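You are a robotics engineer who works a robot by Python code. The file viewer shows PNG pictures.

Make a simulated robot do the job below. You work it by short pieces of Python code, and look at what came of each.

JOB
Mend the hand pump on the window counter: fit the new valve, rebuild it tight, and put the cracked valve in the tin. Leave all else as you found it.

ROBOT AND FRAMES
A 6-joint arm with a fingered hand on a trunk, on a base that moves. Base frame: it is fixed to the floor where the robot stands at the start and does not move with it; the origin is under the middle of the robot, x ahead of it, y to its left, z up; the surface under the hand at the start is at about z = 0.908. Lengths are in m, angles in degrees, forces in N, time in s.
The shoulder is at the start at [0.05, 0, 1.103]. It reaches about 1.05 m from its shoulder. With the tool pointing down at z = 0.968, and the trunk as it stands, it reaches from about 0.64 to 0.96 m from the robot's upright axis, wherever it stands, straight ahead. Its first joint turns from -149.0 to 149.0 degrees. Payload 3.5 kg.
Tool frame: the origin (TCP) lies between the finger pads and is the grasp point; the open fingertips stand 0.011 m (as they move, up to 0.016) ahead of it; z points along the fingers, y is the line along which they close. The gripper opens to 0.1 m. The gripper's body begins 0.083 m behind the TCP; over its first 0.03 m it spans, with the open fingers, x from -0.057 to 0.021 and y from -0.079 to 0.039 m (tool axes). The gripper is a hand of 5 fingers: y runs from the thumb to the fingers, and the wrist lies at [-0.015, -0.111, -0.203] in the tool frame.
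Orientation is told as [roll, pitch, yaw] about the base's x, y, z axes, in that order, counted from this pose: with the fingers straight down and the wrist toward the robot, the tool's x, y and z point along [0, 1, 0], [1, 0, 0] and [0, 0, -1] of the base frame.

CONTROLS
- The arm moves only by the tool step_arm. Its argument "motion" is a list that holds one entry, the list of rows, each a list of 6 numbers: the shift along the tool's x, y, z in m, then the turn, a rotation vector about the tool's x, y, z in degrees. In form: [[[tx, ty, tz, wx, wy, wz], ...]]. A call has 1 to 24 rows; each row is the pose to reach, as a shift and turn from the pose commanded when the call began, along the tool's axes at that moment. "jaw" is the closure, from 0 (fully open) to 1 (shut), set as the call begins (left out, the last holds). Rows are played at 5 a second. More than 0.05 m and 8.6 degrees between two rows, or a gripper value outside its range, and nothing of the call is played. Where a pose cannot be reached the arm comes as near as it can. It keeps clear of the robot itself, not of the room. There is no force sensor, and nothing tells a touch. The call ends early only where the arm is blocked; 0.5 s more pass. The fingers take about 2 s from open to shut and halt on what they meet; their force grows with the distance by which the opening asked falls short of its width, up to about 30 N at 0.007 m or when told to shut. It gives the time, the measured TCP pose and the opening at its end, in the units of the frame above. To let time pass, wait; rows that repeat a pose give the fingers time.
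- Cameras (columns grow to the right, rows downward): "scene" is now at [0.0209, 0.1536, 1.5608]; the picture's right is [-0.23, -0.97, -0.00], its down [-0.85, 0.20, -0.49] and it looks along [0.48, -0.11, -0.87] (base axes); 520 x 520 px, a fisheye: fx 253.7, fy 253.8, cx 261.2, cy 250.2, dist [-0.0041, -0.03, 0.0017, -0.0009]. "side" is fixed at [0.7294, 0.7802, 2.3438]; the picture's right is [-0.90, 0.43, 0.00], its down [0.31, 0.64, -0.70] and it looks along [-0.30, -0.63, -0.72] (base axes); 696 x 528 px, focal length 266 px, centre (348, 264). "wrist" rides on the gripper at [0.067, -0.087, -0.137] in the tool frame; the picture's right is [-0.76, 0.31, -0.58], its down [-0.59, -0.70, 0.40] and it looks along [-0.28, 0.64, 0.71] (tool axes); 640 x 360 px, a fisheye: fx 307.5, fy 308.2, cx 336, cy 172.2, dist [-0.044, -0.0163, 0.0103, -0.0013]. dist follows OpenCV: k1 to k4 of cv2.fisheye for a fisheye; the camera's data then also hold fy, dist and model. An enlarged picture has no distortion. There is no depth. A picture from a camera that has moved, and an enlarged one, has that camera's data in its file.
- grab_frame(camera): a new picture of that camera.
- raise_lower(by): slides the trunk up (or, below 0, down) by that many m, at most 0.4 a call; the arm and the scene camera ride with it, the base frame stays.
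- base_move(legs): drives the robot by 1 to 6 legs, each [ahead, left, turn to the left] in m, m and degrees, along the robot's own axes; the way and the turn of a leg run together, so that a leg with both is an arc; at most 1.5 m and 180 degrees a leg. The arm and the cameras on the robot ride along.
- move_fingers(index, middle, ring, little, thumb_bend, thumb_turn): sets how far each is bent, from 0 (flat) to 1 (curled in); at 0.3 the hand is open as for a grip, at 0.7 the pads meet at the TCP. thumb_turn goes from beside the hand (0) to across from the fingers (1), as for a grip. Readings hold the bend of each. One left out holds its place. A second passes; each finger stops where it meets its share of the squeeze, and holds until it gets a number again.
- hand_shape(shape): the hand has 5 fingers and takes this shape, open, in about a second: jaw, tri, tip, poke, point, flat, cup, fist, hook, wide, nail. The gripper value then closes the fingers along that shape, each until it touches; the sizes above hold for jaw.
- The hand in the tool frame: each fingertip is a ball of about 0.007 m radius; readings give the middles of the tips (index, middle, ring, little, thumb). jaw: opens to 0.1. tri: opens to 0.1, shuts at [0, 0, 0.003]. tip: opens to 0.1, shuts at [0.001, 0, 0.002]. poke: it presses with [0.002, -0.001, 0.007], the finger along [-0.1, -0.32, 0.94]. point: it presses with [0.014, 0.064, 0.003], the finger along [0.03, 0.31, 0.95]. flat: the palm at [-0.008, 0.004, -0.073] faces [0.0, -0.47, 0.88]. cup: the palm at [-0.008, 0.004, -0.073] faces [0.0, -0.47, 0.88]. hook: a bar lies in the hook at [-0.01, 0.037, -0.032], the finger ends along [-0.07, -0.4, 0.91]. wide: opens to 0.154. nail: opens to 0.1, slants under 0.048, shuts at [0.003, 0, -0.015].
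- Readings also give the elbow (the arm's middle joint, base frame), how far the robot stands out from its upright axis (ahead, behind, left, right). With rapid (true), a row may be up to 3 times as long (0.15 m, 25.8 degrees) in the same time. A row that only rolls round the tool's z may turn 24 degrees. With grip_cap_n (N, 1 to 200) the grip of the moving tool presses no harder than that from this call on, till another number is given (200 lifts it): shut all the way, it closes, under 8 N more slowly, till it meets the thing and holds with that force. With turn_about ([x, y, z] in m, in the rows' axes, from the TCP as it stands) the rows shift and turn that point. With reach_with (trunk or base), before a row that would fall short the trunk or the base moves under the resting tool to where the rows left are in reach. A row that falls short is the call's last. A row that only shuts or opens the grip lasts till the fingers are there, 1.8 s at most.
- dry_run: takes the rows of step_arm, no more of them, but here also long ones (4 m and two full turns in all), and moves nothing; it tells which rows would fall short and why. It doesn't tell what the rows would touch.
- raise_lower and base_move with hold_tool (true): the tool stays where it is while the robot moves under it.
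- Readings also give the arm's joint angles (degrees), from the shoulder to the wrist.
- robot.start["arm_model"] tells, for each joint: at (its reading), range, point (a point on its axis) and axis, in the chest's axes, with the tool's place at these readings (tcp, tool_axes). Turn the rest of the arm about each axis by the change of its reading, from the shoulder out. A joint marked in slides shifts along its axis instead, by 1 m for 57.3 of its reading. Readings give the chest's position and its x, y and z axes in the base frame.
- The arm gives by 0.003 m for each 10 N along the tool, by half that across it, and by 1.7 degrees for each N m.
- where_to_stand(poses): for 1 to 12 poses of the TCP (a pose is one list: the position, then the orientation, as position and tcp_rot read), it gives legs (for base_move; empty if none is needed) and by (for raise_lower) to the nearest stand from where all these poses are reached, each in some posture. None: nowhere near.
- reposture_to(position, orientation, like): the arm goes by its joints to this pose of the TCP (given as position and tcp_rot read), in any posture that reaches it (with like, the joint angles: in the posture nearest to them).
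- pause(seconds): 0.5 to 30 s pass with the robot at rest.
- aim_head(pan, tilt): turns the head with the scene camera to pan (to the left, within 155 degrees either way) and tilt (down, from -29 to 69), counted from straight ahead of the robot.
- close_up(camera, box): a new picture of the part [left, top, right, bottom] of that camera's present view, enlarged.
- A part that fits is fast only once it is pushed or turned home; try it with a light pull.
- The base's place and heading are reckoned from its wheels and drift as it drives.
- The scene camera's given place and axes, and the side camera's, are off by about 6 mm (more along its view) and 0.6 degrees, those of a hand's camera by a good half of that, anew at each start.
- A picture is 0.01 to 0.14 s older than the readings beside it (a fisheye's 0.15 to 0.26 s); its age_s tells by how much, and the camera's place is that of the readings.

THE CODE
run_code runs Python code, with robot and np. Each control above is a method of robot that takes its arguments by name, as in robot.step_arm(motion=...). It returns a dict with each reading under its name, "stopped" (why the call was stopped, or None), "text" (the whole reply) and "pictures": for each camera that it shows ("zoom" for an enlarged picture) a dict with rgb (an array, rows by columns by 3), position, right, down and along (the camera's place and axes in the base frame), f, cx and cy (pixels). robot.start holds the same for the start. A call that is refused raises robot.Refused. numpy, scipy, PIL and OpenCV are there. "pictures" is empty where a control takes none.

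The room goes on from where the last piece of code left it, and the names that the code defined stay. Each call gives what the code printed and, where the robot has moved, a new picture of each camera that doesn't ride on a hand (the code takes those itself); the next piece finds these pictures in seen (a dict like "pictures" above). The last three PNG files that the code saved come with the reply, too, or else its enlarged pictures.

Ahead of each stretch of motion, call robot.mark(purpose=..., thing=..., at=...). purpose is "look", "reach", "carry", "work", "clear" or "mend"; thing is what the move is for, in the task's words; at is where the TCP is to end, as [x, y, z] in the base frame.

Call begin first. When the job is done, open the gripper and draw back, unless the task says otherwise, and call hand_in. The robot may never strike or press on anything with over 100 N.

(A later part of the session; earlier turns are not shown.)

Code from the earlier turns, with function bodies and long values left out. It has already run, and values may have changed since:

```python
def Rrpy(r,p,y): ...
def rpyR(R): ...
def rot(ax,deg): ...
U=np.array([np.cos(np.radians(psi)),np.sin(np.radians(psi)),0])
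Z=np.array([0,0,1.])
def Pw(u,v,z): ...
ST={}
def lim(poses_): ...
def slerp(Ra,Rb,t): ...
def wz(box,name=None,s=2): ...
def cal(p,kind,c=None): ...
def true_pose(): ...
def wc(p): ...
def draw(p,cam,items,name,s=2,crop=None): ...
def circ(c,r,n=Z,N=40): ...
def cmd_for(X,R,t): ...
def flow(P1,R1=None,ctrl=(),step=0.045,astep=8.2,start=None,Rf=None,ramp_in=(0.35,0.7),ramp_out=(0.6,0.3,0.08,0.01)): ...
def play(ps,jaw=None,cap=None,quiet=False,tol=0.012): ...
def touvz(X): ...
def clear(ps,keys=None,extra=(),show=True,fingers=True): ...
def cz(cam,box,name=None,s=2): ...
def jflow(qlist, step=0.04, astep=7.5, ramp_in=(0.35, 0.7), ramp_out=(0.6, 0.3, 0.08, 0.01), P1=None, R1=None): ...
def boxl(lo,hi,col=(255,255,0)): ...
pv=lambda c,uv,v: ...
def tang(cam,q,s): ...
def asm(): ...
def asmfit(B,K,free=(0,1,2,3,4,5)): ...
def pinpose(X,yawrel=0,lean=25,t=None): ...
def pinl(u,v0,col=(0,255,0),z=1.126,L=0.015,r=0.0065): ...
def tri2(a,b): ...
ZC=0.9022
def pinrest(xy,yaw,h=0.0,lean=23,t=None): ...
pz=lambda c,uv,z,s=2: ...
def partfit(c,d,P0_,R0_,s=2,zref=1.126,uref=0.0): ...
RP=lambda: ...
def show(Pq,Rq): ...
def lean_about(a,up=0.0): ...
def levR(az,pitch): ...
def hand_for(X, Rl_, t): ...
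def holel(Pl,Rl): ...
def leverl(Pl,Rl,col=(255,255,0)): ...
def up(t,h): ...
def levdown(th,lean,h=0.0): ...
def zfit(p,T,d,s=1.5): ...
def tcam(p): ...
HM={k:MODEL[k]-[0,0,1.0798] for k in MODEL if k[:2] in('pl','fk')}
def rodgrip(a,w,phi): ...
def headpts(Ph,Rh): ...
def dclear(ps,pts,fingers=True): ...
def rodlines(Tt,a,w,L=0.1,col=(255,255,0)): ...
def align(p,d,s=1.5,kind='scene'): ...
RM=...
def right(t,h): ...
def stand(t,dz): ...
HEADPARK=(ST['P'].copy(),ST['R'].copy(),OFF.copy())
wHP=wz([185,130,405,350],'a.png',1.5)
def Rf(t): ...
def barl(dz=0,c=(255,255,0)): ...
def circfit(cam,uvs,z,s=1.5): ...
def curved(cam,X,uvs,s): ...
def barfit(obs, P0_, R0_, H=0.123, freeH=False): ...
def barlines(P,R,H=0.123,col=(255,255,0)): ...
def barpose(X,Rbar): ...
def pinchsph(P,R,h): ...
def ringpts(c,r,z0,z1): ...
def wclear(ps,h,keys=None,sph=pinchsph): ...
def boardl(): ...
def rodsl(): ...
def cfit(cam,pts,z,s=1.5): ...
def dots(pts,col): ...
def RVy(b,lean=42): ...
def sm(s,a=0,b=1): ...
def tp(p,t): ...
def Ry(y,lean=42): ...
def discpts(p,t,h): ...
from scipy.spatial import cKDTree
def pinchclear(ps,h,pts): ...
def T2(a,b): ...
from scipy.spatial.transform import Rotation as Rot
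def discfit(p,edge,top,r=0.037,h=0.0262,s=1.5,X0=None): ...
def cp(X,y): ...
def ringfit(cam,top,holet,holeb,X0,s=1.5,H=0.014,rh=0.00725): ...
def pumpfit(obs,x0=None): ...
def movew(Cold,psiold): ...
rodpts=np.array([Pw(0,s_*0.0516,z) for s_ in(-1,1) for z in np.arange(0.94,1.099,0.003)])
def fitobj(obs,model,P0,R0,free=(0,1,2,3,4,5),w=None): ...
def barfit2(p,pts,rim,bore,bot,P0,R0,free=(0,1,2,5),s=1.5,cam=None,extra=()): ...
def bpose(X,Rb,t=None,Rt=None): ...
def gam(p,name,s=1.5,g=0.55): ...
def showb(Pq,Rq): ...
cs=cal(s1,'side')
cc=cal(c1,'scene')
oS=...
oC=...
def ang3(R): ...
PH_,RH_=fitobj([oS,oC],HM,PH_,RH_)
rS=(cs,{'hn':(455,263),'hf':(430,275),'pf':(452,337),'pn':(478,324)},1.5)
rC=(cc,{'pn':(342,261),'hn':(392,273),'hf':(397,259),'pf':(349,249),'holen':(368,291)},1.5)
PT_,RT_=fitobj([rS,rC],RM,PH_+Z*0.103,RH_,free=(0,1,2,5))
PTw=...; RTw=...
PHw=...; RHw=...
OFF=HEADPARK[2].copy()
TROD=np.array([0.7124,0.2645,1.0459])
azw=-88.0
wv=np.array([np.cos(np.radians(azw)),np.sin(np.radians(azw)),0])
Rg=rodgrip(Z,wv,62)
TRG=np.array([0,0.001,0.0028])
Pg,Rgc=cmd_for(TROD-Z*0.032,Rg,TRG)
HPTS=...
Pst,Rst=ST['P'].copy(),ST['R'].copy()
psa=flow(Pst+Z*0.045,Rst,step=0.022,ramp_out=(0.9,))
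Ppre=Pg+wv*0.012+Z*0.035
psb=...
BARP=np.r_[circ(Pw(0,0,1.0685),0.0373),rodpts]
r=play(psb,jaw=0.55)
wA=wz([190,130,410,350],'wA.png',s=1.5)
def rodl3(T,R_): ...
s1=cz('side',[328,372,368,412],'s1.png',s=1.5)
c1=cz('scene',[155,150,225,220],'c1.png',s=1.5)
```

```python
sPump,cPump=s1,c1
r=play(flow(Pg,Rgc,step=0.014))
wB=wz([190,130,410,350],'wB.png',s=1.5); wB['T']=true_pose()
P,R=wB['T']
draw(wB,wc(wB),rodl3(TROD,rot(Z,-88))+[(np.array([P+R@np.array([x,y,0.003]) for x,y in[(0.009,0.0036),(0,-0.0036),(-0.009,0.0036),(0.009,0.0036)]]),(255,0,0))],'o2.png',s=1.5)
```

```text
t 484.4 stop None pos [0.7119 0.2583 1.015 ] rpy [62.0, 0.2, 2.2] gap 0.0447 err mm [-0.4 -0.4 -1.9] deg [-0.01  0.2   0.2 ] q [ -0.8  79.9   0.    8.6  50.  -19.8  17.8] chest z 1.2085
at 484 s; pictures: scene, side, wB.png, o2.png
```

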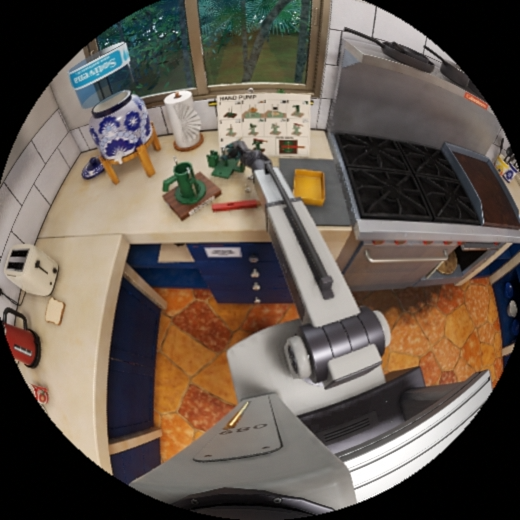

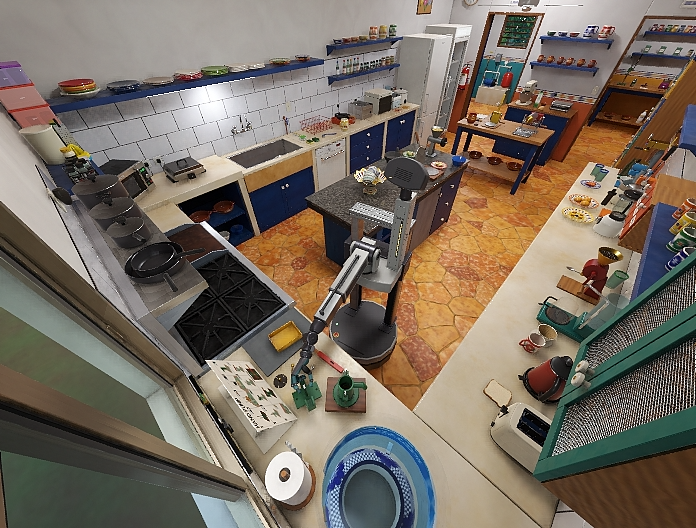

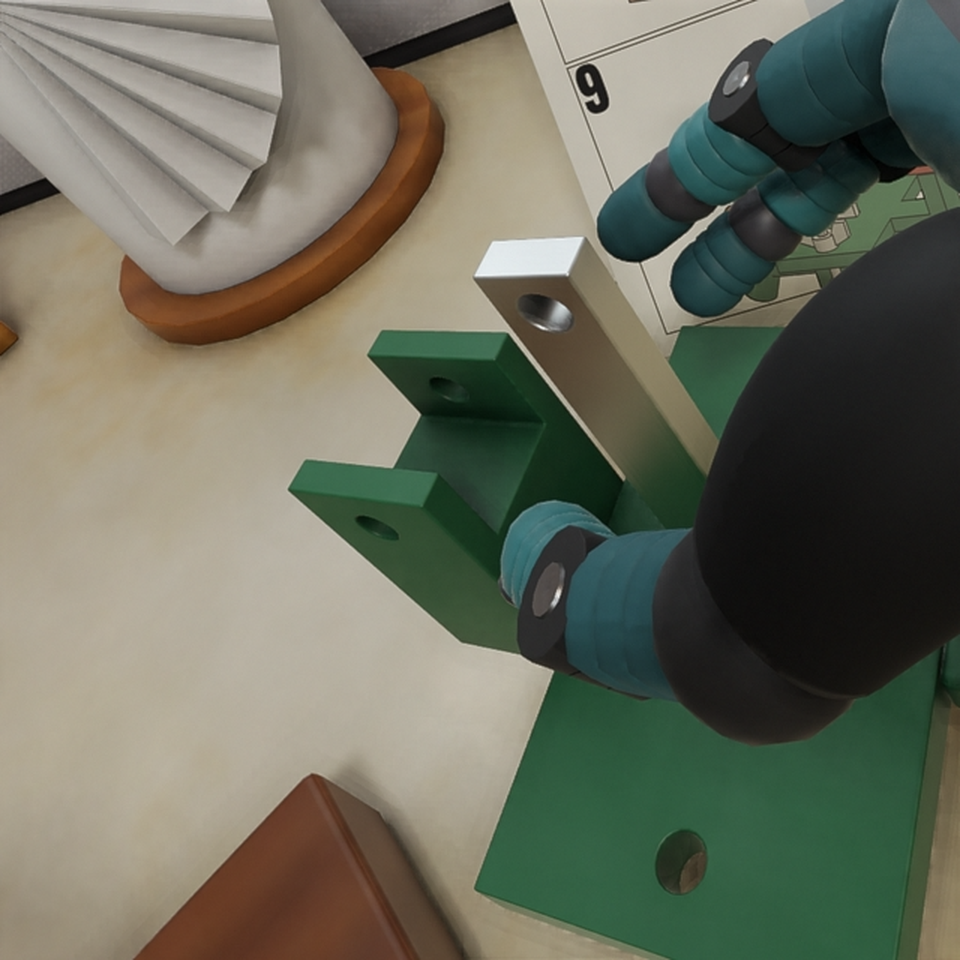

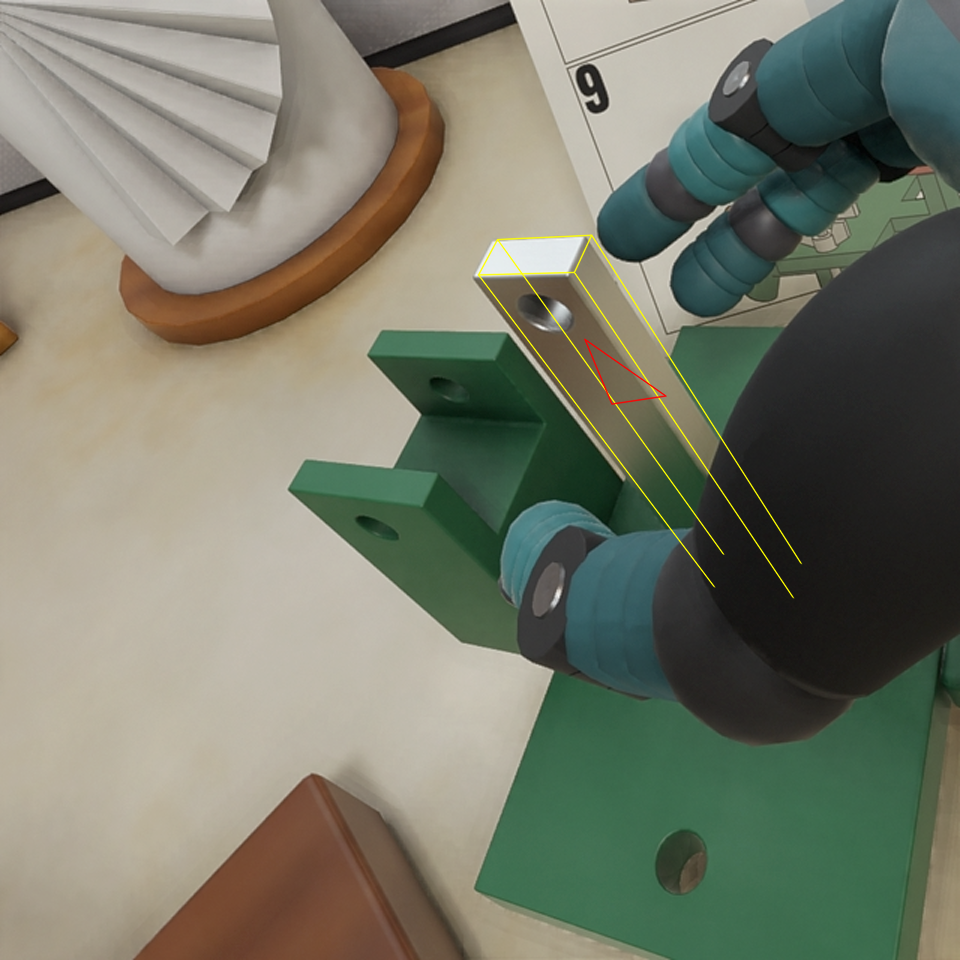

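```python
Pg2=ST['P']-wv*0.0008
r=play([(Pg2,ST['R'])]*12,jaw=1.0,cap=200)
print(r['bend'],r['fingertips'])
wC=wz([190,130,410,350],'wC.png',s=1.5); wC['T']=true_pose()
```

```text
t 489.2 stop None pos [0.7135 0.2604 1.0149] rpy [61.8, 0.1, 2.2] gap 0.0056 err mm [ 1.2  0.9 -2. ] deg [-0.2   0.09  0.2 ] q [ -0.9  79.8   0.    8.6  50.  -19.6  17.7] chest z 1.2085
[0.68, 0.67, 1.0, 1.0, 0.7, 1.0] [[0.0071, 0.0111, 0.0029], [-0.0086, 0.0112, 0.0035], [-0.0231, -0.0202, -0.0557], [-0.0326, -0.0171, -0.0623], [0.0008, -0.006, 0.0024]]
at 489 s; pictures: scene, side, wC.png
```

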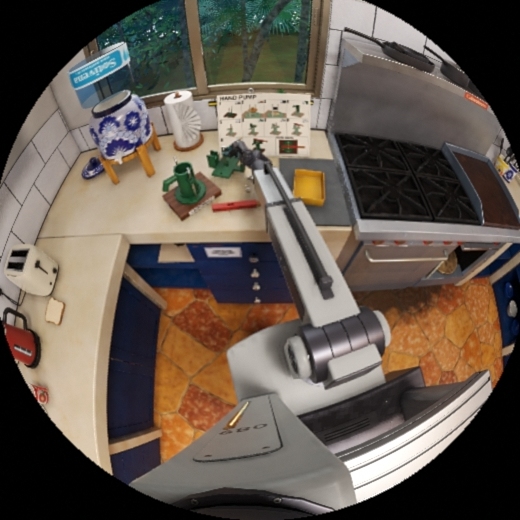

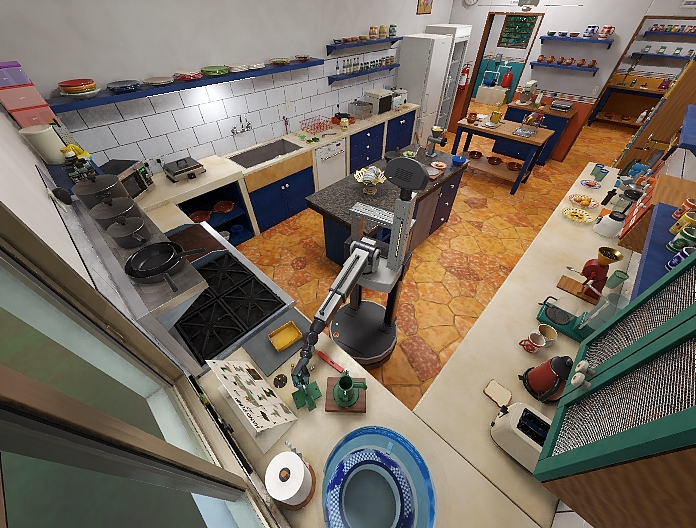

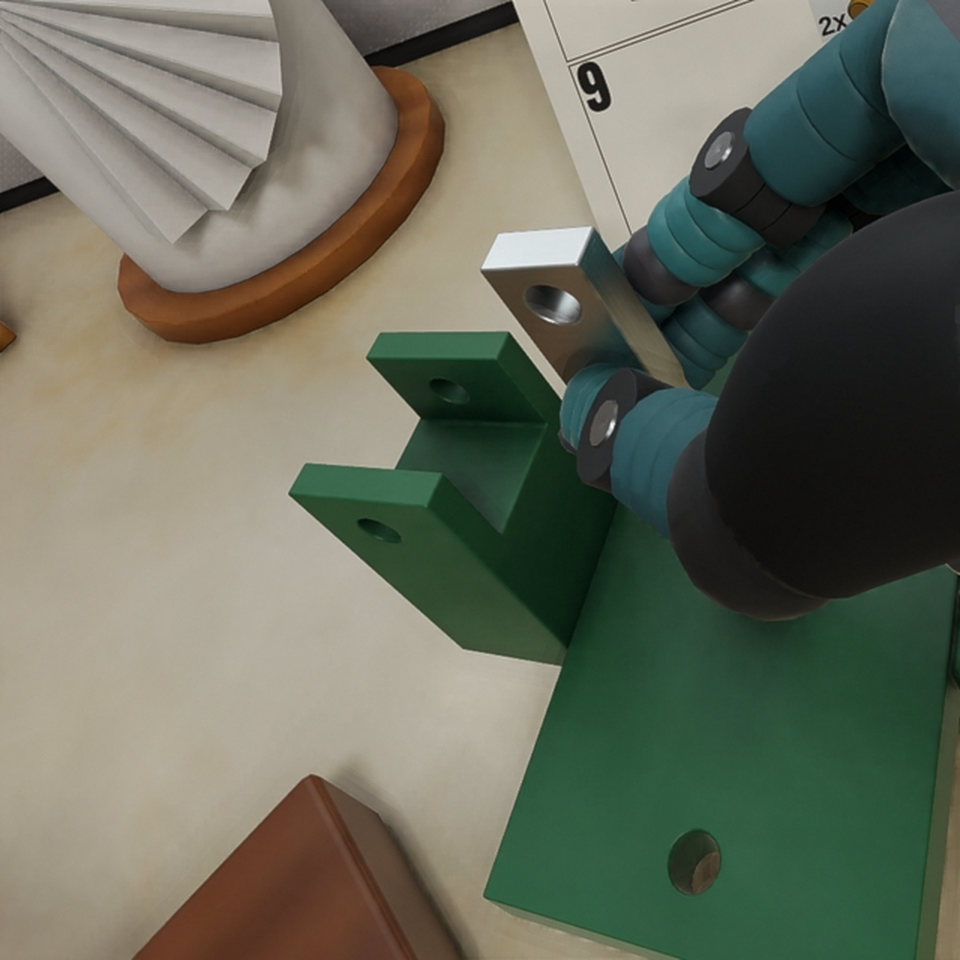

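```python
PHF,_=cmd_for(Pw(0,0,1.183-0.034),rodgrip(Z,U,68),TRG)
robot.mark(purpose='carry',thing='piston with pump head',at=[float(x) for x in PHF])
ps=flow(ST['P']+Z*0.06,ST['R'],step=0.011,ramp_in=(0.15,0.3,0.5,0.75))
r=play(ps)
print(r['bend'],r['fingertips'])
wD=wz([190,130,410,350],'wD.png',s=1.5); wD['T']=true_pose()
s1=cz('side',[280,362,328,410],'s1.png',s=1.5)
c1=cz('scene',[195,115,260,180],'c1.png',s=1.5)
```

```text
t 492.6 stop None pos [0.7114 0.2619 1.0761] rpy [61.8, -0.4, 2.2] gap 0.0047 err mm [-0.9  2.4 -0.8] deg [-0.19 -0.41  0.2 ] q [ -1.   85.2   0.    8.1  40.6 -23.   27.6] chest z 1.2104
[0.68, 0.71, 1.0, 1.0, 0.7, 1.0] [[0.0051, 0.0096, 0.0027], [-0.0096, 0.0073, 0.001], [-0.0231, -0.0202, -0.0557], [-0.0317, -0.0168, -0.0625], [0.0049, -0.0071, 0.0018]]
at 493 s; pictures: scene, side, wD.png, s1.png, c1.png
```

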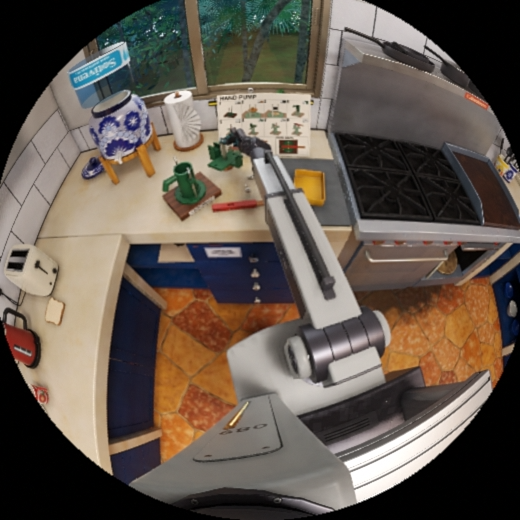

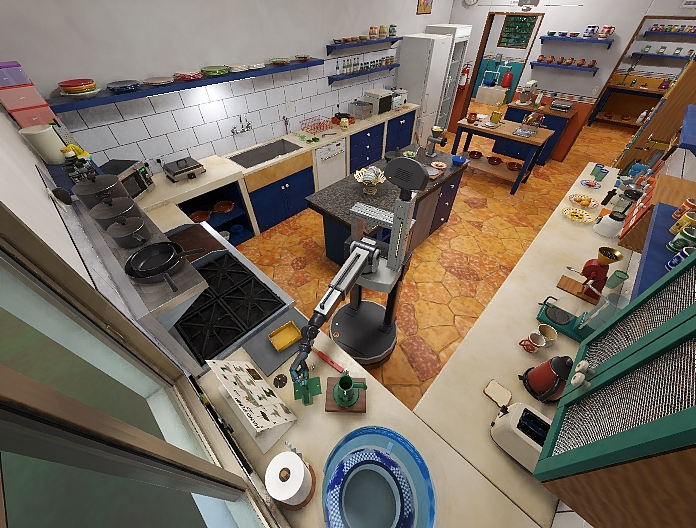

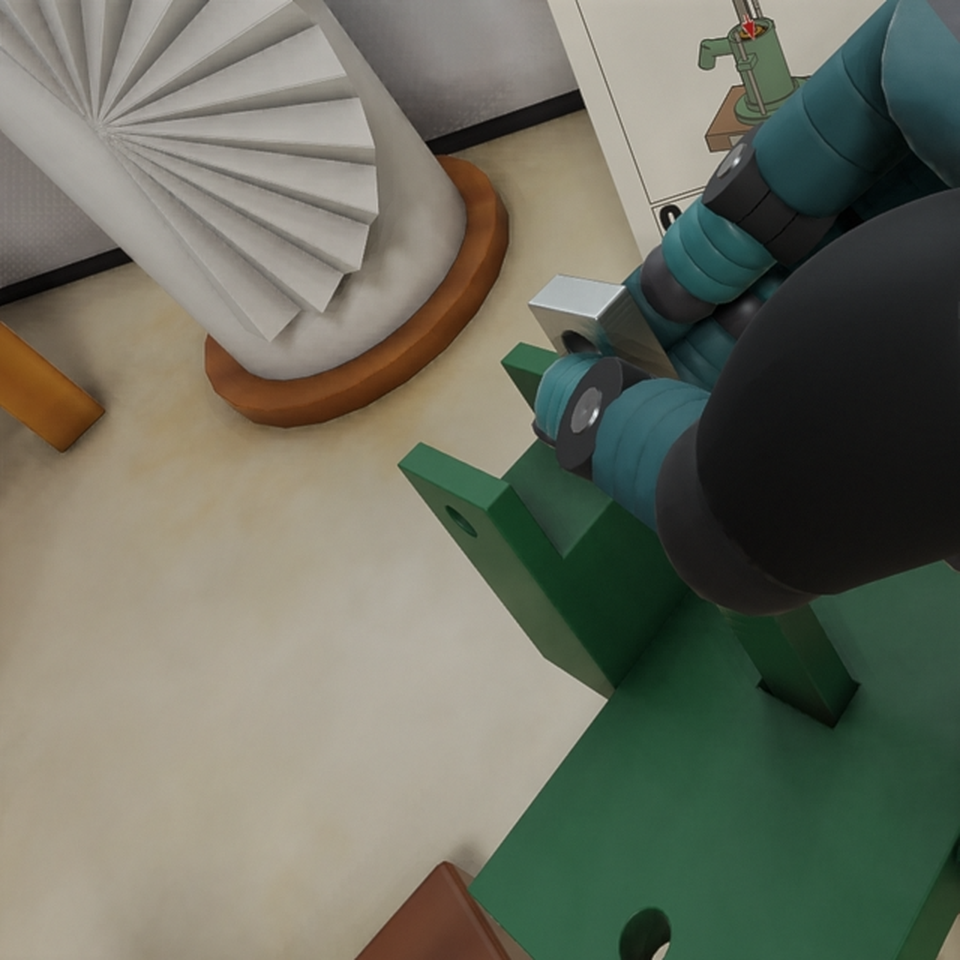

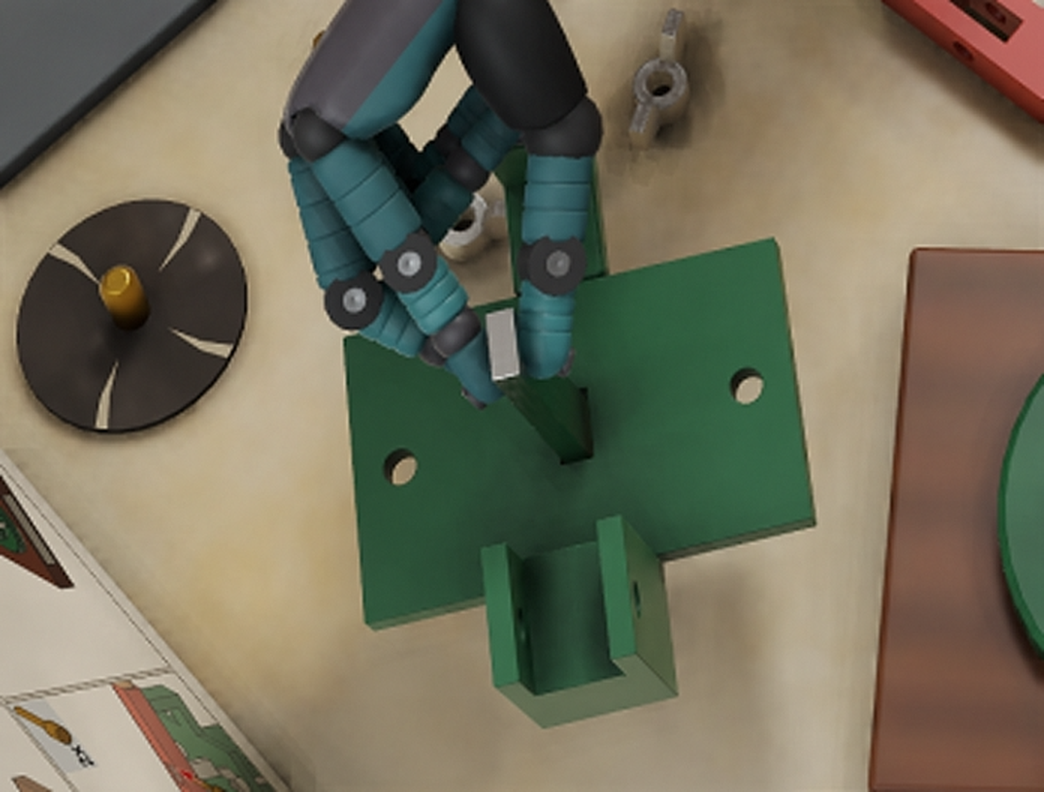

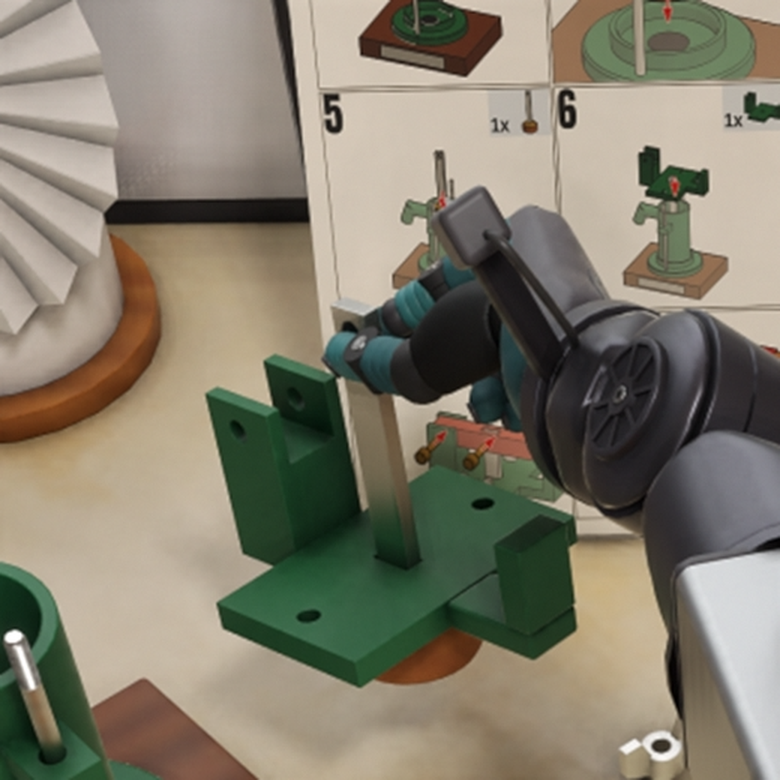

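```python
cs=cal(s1,'side'); cc=cal(c1,'scene')
oS=(cs,{'pl_hn':(775,238),'pl_hf':(344,338),'pl_pf':(365,624),'pl_pn':(811,520),'hole_n':(747,386),'hole_f':(400,466),'fk_hn':(621,516),'fk_hf':(481,548),'fk_pf':(494,686),'fk_pn':(635,654)},1.5)
oC=(cc,{'pl_pn':(218,602),'pl_hn':(357,660),'hole_n':(309,615),'hole_f':(483,503),'fk_pn':(205,395),'fk_hn':(269,420),'fk_pf':(274,354),'plb_hn':(360,687)},1.5)
oW=(wc(wD),{'fk_pn':(397,465),'fk_pni':(419,443),'fk_hn':(489,511),'fk_hni':(510,485),'fk_pfi':(500,361),'fk_pf':(521,342),'pl_pn':(467,888),'hole_n':(645,939)},1.5)
P0_=np.array([0.705,0.26,0.99]); R0_=rot(Z,-100)
for ob in ([oW],[oS,oC],[oS,oC,oW]):
    PH_,RH_=fitobj(ob,HM,P0_,R0_); print(PH_,ang3(RH_))
rW=(wc(wD),{'pn':(527,303),'hn':(598,317),'hf':(626,287),'pf':(557,274)},1.5)
rS=(cs,{'hn':(513,308),'hf':(486,313),'pf':(492,380),'pn':(520,375)},1.5)
PT_,RT_=fitobj([rW,rS],RM,PH_+RH_[:,2]*0.103,RH_,free=(0,1,2)); print(PT_,RH_.T@(PT_-PH_))
P,R=wD['T']
for t in ST['r']['fingertips']: print(np.round(RH_.T@(P+R@np.array(t)-PT_)*1000,1))
P,R=wC['T']
PTc,RTc=fitobj([(wc(wC),{'pn':(481,269),'hn':(577,265),'hf':(594,226),'pf':(499,233),'holen':(553,304)},1.5)],RM,TROD,rot(Z,-88),free=(0,1,2,5)); print(PTc,ang3(RTc))
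for t in [[0.0071, 0.0111, 0.0029], [-0.0086, 0.0112, 0.0035],[0.0008, -0.006, 0.0024]]: print(np.round(RTc.T@(P+R@np.array(t)-PTc)*1000,1))
```

```text
rms 1.11 max 2.0
[0.6975 0.2558 0.991 ] (np.float64(-106.07), array([8.74, 4.85]))
rms 4.73 max 14.0
[0.7026 0.2548 0.9923] (np.float64(-103.94), array([7.25, 6.22]))
rms 6.43 max 19.7
[0.7014 0.2549 0.9917] (np.float64(-103.89), array([7.79, 6.18]))
rms 0.87 max 1.6
[0.7145 0.265  1.0938] [ 0.0013 -0.0007  0.1034]
[ -6.4   7.  -14. ]
[  0.6   8.5 -27.1]
[ 63.8  -3.1 -22.2]
[ 71.8   3.5 -27. ]
[ -1.   -8.7 -16.2]
rms 0.95 max 2.0
[0.7136 0.2654 1.0461] (np.float64(-87.14), array([0., 0.]))
[ -3.3   8.9 -25.9]
[  3.6   8.9 -40.1]
[ -0.1  -8.3 -31.3]
at 493 s; pictures: none, as the robot has not moved
```

```python
PHa,RHa=fitobj([oW],HM,P0_,R0_); PHb,RHb=fitobj([oS,oC,oW],HM,P0_,R0_)
P,R=wD['T']
RHm=slerp(RHa,RHb,0.5); PHm=PT_-RHm[:,2]*0.1034
tH=R.T@(PHm-P); RHt=R.T@RHm
def hpose(X,Rh): return cmd_for(X,Rh@RHt.T,tH)
Rup=rot(Z,-101)
P1,R1=hpose(np.array([0.7135,0.2645,0.9412]),Rup)
print(P1,rpyR(R1))
Pst,Rst=ST['P'].copy(),ST['R'].copy()
ps=flow(P1,R1,step=0.009,astep=3,Rf=lambda s:slerp(Rst,R1,min(1,s/0.8)),ramp_in=(0.3,0.6),ramp_out=(0.6,0.4,0.2,0.05,0.01))
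print(len(ps),lim(ps))
robot.mark(purpose='mend',thing='piston with pump head',at=[float(x) for x in P1])
r=play(ps)
print(r['bend'],r['fingertips'])
wE3=wz([190,130,410,350],'wE.png',s=1.5); wE3['T']=true_pose()
s1=cz('side',[280,362,328,410],'s1.png',s=1.5)
c1=cz('scene',[195,125,260,190],'c1.png',s=1.5)
```

```text
rms 1.11 max 2.0
rms 6.43 max 19.7
[0.7138 0.261  1.0273] [67.1065 -8.626   6.0389]
11 ([], array([ -0.6,  77.6,   0. ,   8. ,  42.8, -22.7, -23.1]), array([  0.7,  84.8,   0. ,   8.7,  87.5, -19.8,  25.4]))
t 495.3 stop None pos [0.7127 0.2584 1.0314] rpy [67.3, -8.3, 6.4] gap 0.0023 err mm [-1.1 -2.6  4.1] deg [0.15 0.34 0.39] q [  0.7  78.    0.    8.7  86.1 -20.8 -21.4] chest z 1.2097
[0.68, 0.69, 1.0, 1.0, 0.7, 1.0] [[0.0095, 0.0095, 0.0031], [-0.009, 0.0097, 0.0032], [-0.0231, -0.0202, -0.0557], [-0.0317, -0.0168, -0.0625], [0.0027, -0.0063, 0.0027]]
at 495 s; pictures: scene, side, wE.png, s1.png, c1.png
```

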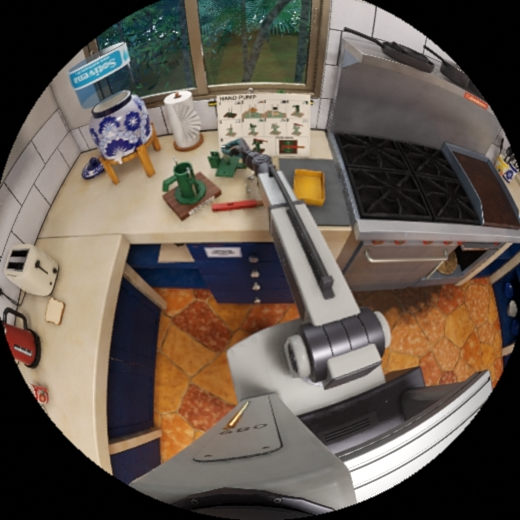

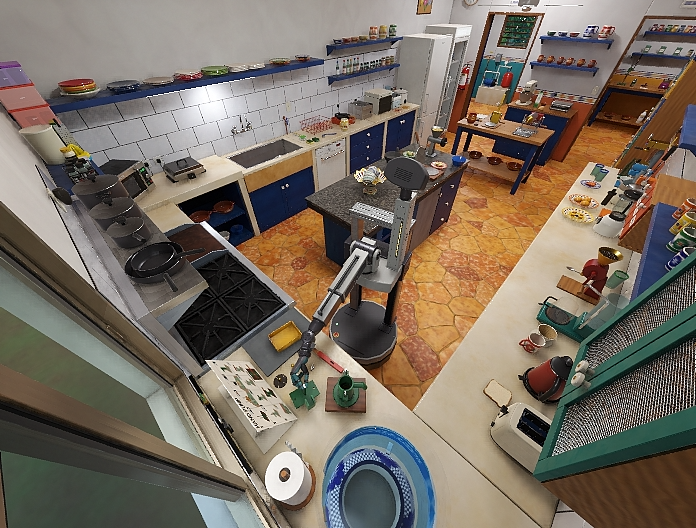

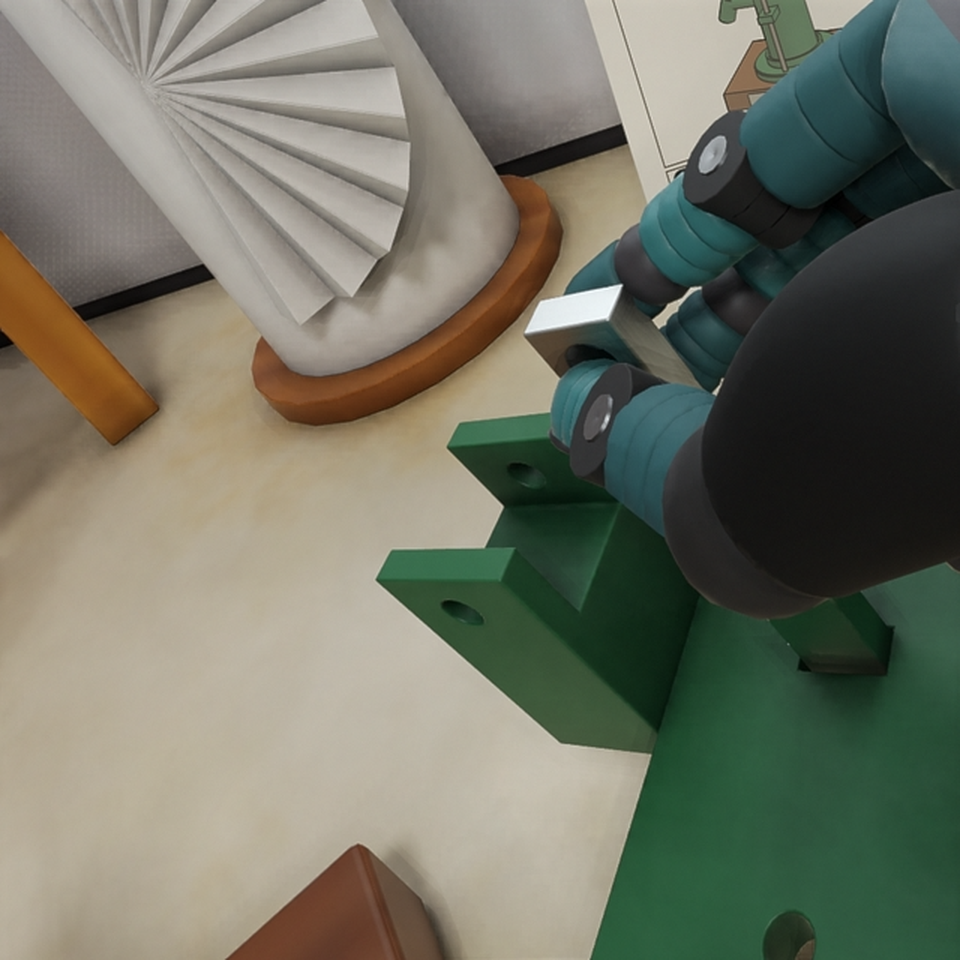

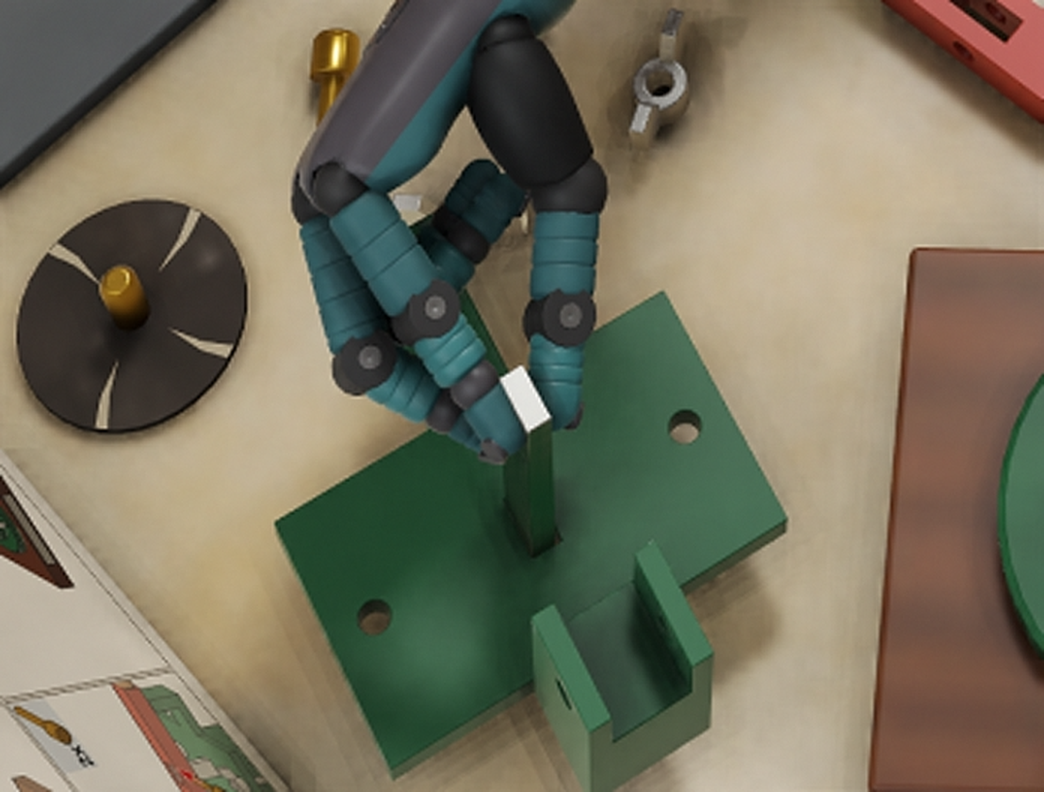

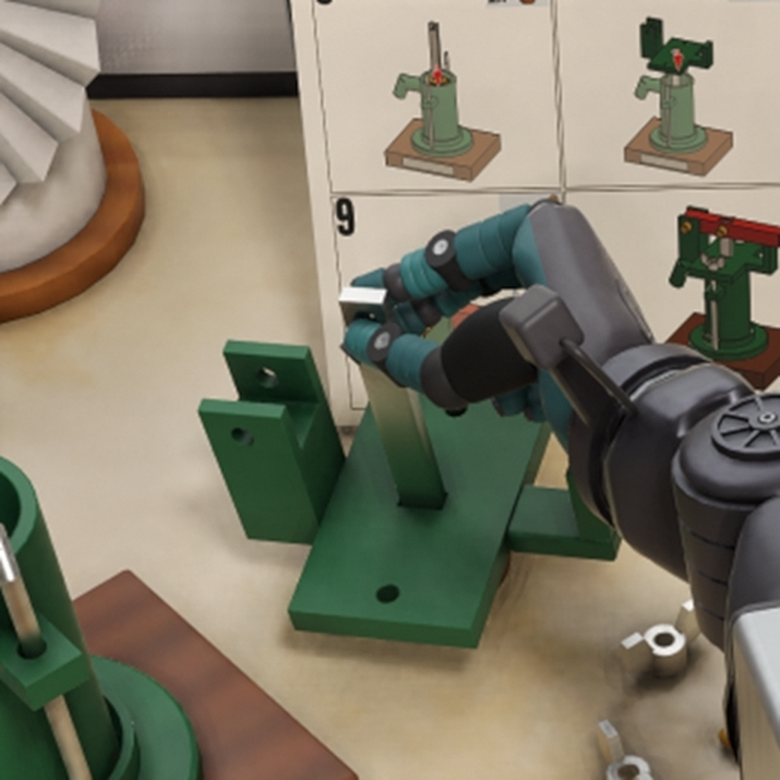

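```python
cs=cal(s1,'side'); cc=cal(c1,'scene')
oS=(cs,{'pl_hn':(663,290),'pl_hf':(274,522),'pl_pf':(391,765),'pl_pn':(787,520),'hole_n':(685,426),'hole_f':(374,617),'fk_hn':(652,539),'fk_hf':(531,617),'fk_pf':(589,732),'fk_pn':(712,653)},1.5)
oC=(cc,{'pl_pn':(288,610),'pl_hn':(474,630),'hole_n':(387,593),'fk_pn':(198,412),'fk_hn':(283,418),'fk_pf':(227,340),'fk_hf':(309,347),'plb_hn':(476,647)},1.5)
oW=(wc(wE3),{'fk_pn':(375,579),'fk_pni':(390,550),'fk_hn':(499,580),'fk_hni':(515,547),'fk_pfi':(447,445),'fk_pf':(459,423),'hole_n':(790,940)},1.5)
P0_=np.array([0.72,0.26,0.945]); R0_=rot(Z,-85)
for ob in ([oW],[oS,oC],[oS,oC,oW]):
    PH_,RH_=fitobj(ob,HM,P0_,R0_); print(PH_,ang3(RH_),'cup bottom',PH_-RH_[:,2]*0.0394)
rW=(wc(wE3),{'pn':(525,333),'hn':(610,319),'hf':(622,284),'pf':(540,299)},1.5)
rS=(cs,{'hn':(521,365),'hf':(500,377),'pf':(527,431),'pn':(552,419)},1.5)
PT_,RT_=fitobj([rW,rS],RM,PH_+RH_[:,2]*0.103,RH_,free=(0,1,2)); print(PT_,RH_.T@(PT_-PH_))
P,R=wE3['T']
for t in ST['r']['fingertips']: print(np.round(RH_.T@(P+R@np.array(t)-PT_)*1000,1))
```

```text
rms 1.08 max 1.9
[0.722  0.2603 0.9397] (np.float64(-82.27), array([-5.89,  3.57])) cup bottom [0.726  0.2578 0.9006]
rms 3.17 max 8.6
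[0.7231 0.2564 0.9454] (np.float64(-81.93), array([-5.09,  3.97])) cup bottom [0.7266 0.2537 0.9062]
rms 5.59 max 16.6
[0.7225 0.2561 0.9443] (np.float64(-81.76), array([-6.47,  4.87])) cup bottom [0.7269 0.2528 0.9053]
rms 5.94 max 12.4
[0.7105 0.2633 1.0445] [ 0.0014 -0.0008  0.1011]
[ -7.9  10.1 -10.3]
[ -2.4  10.9 -28. ]
[ 56.4 -22.3 -25.1]
[ 65.6 -19.1 -31.1]
[ -6.3  -5.5 -17.4]
at 495 s; pictures: none, as the robot has not moved
```

```python
PHa,RHa=fitobj([oW],HM,P0_,R0_)
RHm=slerp(RHa,RH_,0.5); n=RHm[:,2]
dirn=np.array([n[0],n[1],0]); dirn/=np.linalg.norm(dirn)
edge=np.array([0.7262,0.2565,ZC])+dirn*0.027
ax=np.cross(n,Z); Rf_=Rot.from_rotvec(ax/np.linalg.norm(ax)*np.arcsin(np.linalg.norm(ax))*0.9).as_matrix()
P,R=true_pose()
Pm=ST['Pm']+OFF
Pn=edge+Rf_@(Pm-edge); print(Pn-Pm)
R1=Rrpy(64,-2,7.5)
P1=Pn-OFF
ps=flow(P1,R1,step=0.005,astep=2.5)
print(len(ps),lim(ps))
r=play(ps)
r=play([(ST['P'],ST['R'])],jaw=0.55)
print(r['bend'],r['fingertips'])
wF=wz([190,130,410,350],'wF.png',s=1.5); wF['T']=true_pose()
s1=cz('side',[280,362,328,410],'s1.png',s=1.5)
c1=cz('scene',[195,125,260,190],'c1.png',s=1.5)
```

```text
rms 1.08 max 1.9
[ 0.0123 -0.0084 -0.0023]
8 ([], array([  0.7,  77.9,   0. ,   8.8,  65.7, -25.5, -20.4]), array([  2.3,  80.1,   0. ,   9.2,  85. , -20.5,   0.1]))
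t 497.0 stop None pos [0.7238 0.2514 1.0292] rpy [64.3, -1.8, 7.6] gap 0.0 err mm [-1.2  1.4  0.1] deg [0.27 0.24 0.11] q [  2.3  80.2   0.    9.2  66.2 -25.7   0. ] chest z 1.2099
t 499.9 stop None pos [0.7232 0.2503 1.0272] rpy [63.9, -2.0, 7.6] gap 0.046 err mm [-1.8  0.3 -1.9] deg [-0.1  -0.01  0.1 ] q [  2.2  80.1   0.    9.2  65.5 -25.5   0.2] chest z 1.2099
[0.52, 0.52, 0.93, 0.96, 0.51, 1.0] [[0.0098, 0.0285, 0.0041], [-0.008, 0.0285, 0.0045], [-0.0245, -0.0157, -0.0403], [-0.0333, -0.0165, -0.0492], [-0.0007, -0.0313, 0.0026]]
at 500 s; pictures: scene, side, wF.png, s1.png, c1.png
```

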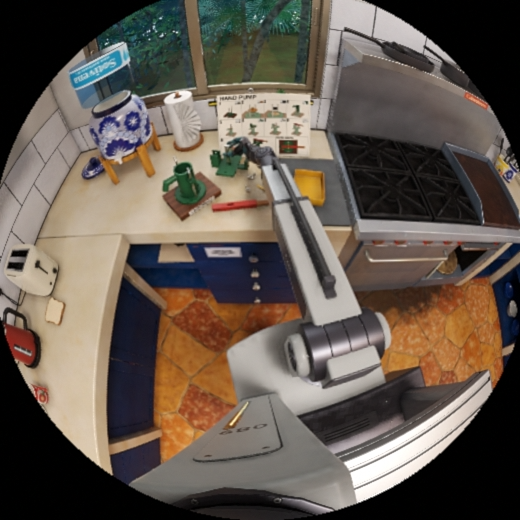

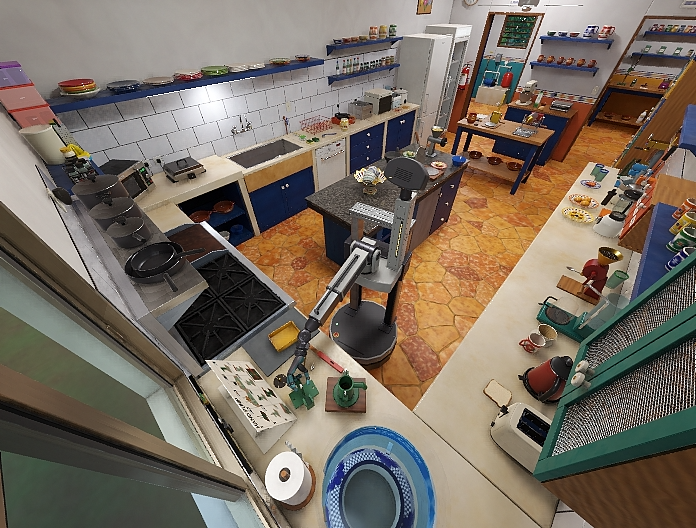

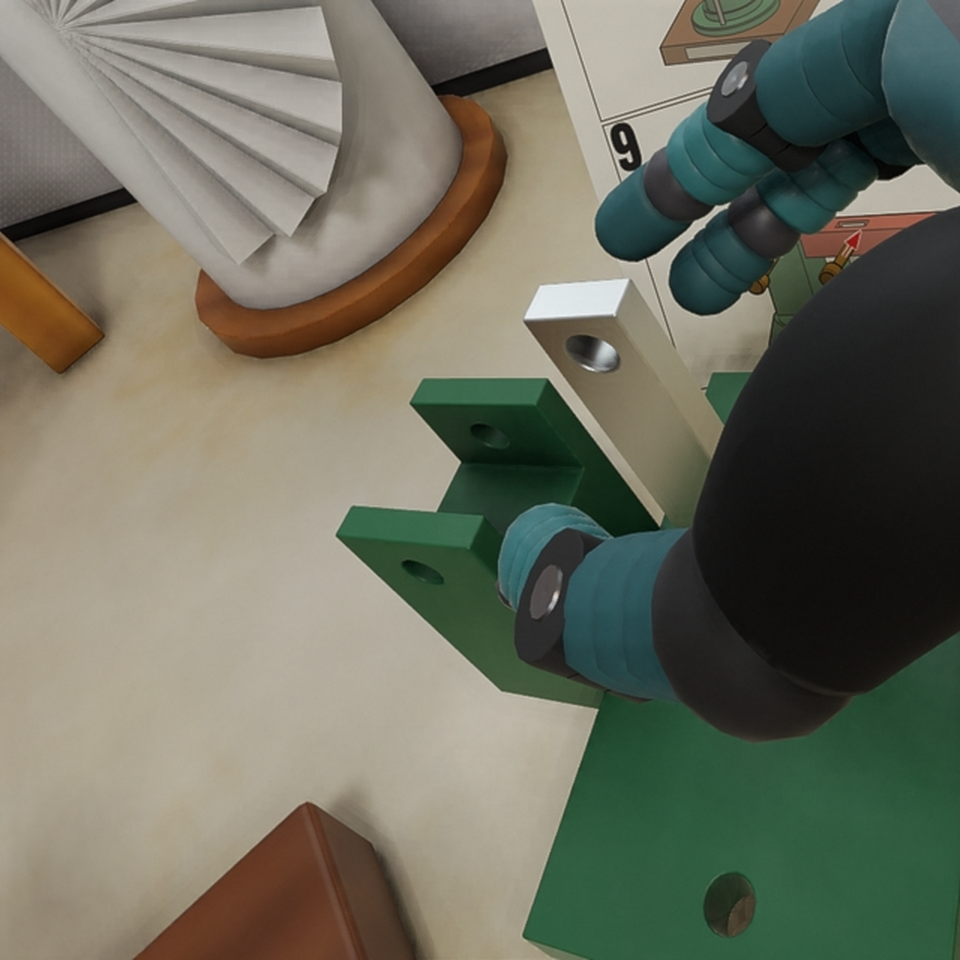

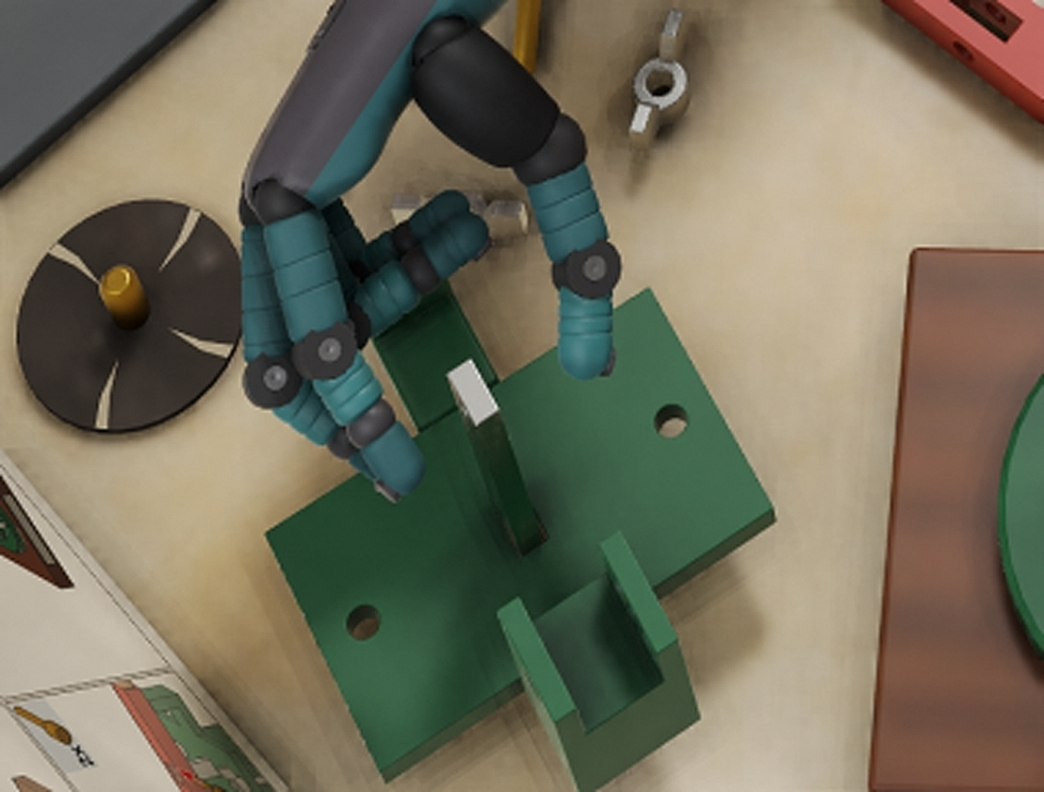

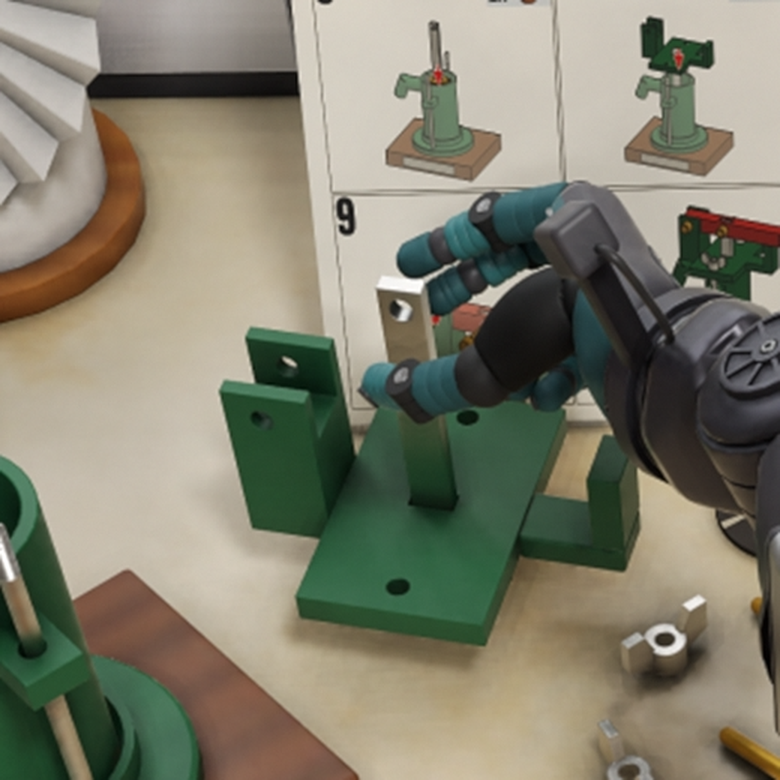

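```python
oW=(wc(wF),{'fk_pn':(335,535),'fk_pni':(351,506),'fk_hn':(469,549),'fk_hni':(485,516),'fk_pfi':(410,403),'fk_pf':(421,379),'fk_hf':(548,379),'fk_hfi':(537,404),'pl_pn':(522,935),'hole_n':(729,904)},1.5)
PH_,RH_=fitobj([oW],HM,np.array([0.725,0.257,0.9416]),rot(Z,-82)); print(PH_,ang3(RH_))
PT_,RT_=fitobj([(wc(wF),{'pn':(524,320),'hn':(616,315),'hf':(631,279),'pf':(541,284),'holen':(593,354)},1.5)],RM,PH_+Z*0.104,rot(Z,-82),free=(0,1,2,5)); print(PT_,ang3(RT_))
cs=cal(s1,'side')
PTs,RTs=fitobj([(cs,{'hn':(470,359),'hf':(447,372),'pf':(474,425),'pn':(498,412)},1.5)],RM,np.array([*PT_[:2],1.046]),rot(Z,-82),free=(0,1,5)); print(PTs,ang3(RTs))
PHs,RHs=fitobj([(cs,{'pl_hn':(649,287),'pl_hf':(265,533),'pl_pf':(385,772),'pl_pn':(775,513),'hole_n':(671,420),'hole_f':(363,622)},1.5)],HM,np.array([0.725,0.257,0.9416]),rot(Z,-82),free=(0,1,5)); print(PHs,ang3(RHs))
```

```text
rms 1.06 max 2.2
[0.7253 0.2562 0.9421] (np.float64(-81.54), array([-0.16, -1.24]))
rms 0.72 max 1.4
[0.7262 0.2552 1.0455] (np.float64(-81.66), array([0., 0.]))
rms 0.55 max 0.9
[0.7265 0.2542 1.046 ] (np.float64(-82.34), array([0., 0.]))
rms 2.74 max 7.3
[0.7259 0.2541 0.9416] (np.float64(-81.45), array([0., 0.]))
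at 500 s; pictures: none, as the robot has not moved
```

```python
TROD=np.array([0.7262,0.2550,1.0457]); azw=-81.8
wv=np.array([np.cos(np.radians(azw)),np.sin(np.radians(azw)),0])
Rg=rodgrip(Z,wv,65)
TRG=np.array([0,0.0015,0.0033])
Pg,Rgc=cmd_for(TROD-Z*0.0405,Rg,TRG)
robot.mark(purpose='mend',thing='piston with pump head',at=[float(x) for x in Pg])
r=play(flow(Pg,Rgc,step=0.008))
wB=wz([190,130,410,350],'wB.png',s=1.5); wB['T']=true_pose()
P,R=wB['T']
draw(wB,wc(wB),rodl3(TROD,rot(Z,azw))+[(np.array([P+R@np.array([x,y,0.003]) for x,y in[(0.009,0.0036),(0,-0.0036),(-0.009,0.0036),(0.009,0.0036)]]),(255,0,0))],'o2.png',s=1.5)
c1=cz('scene',[225,140,261,176],'c1.png',s=1.5)
wP_=wz([330,200,490,360],'wP.png',s=1.5)
```

```text
t 501.4 stop None pos [0.7247 0.2494 1.0064] rpy [64.8, -0.2, 8.5] gap 0.046 err mm [-1.3  0.9 -1.8] deg [-0.17 -0.23  0.3 ] q [  2.8  78.4   0.    9.7  69.1 -27.   -2.4] chest z 1.2099
at 501 s; pictures: scene, side, o2.png, c1.png, wP.png
```

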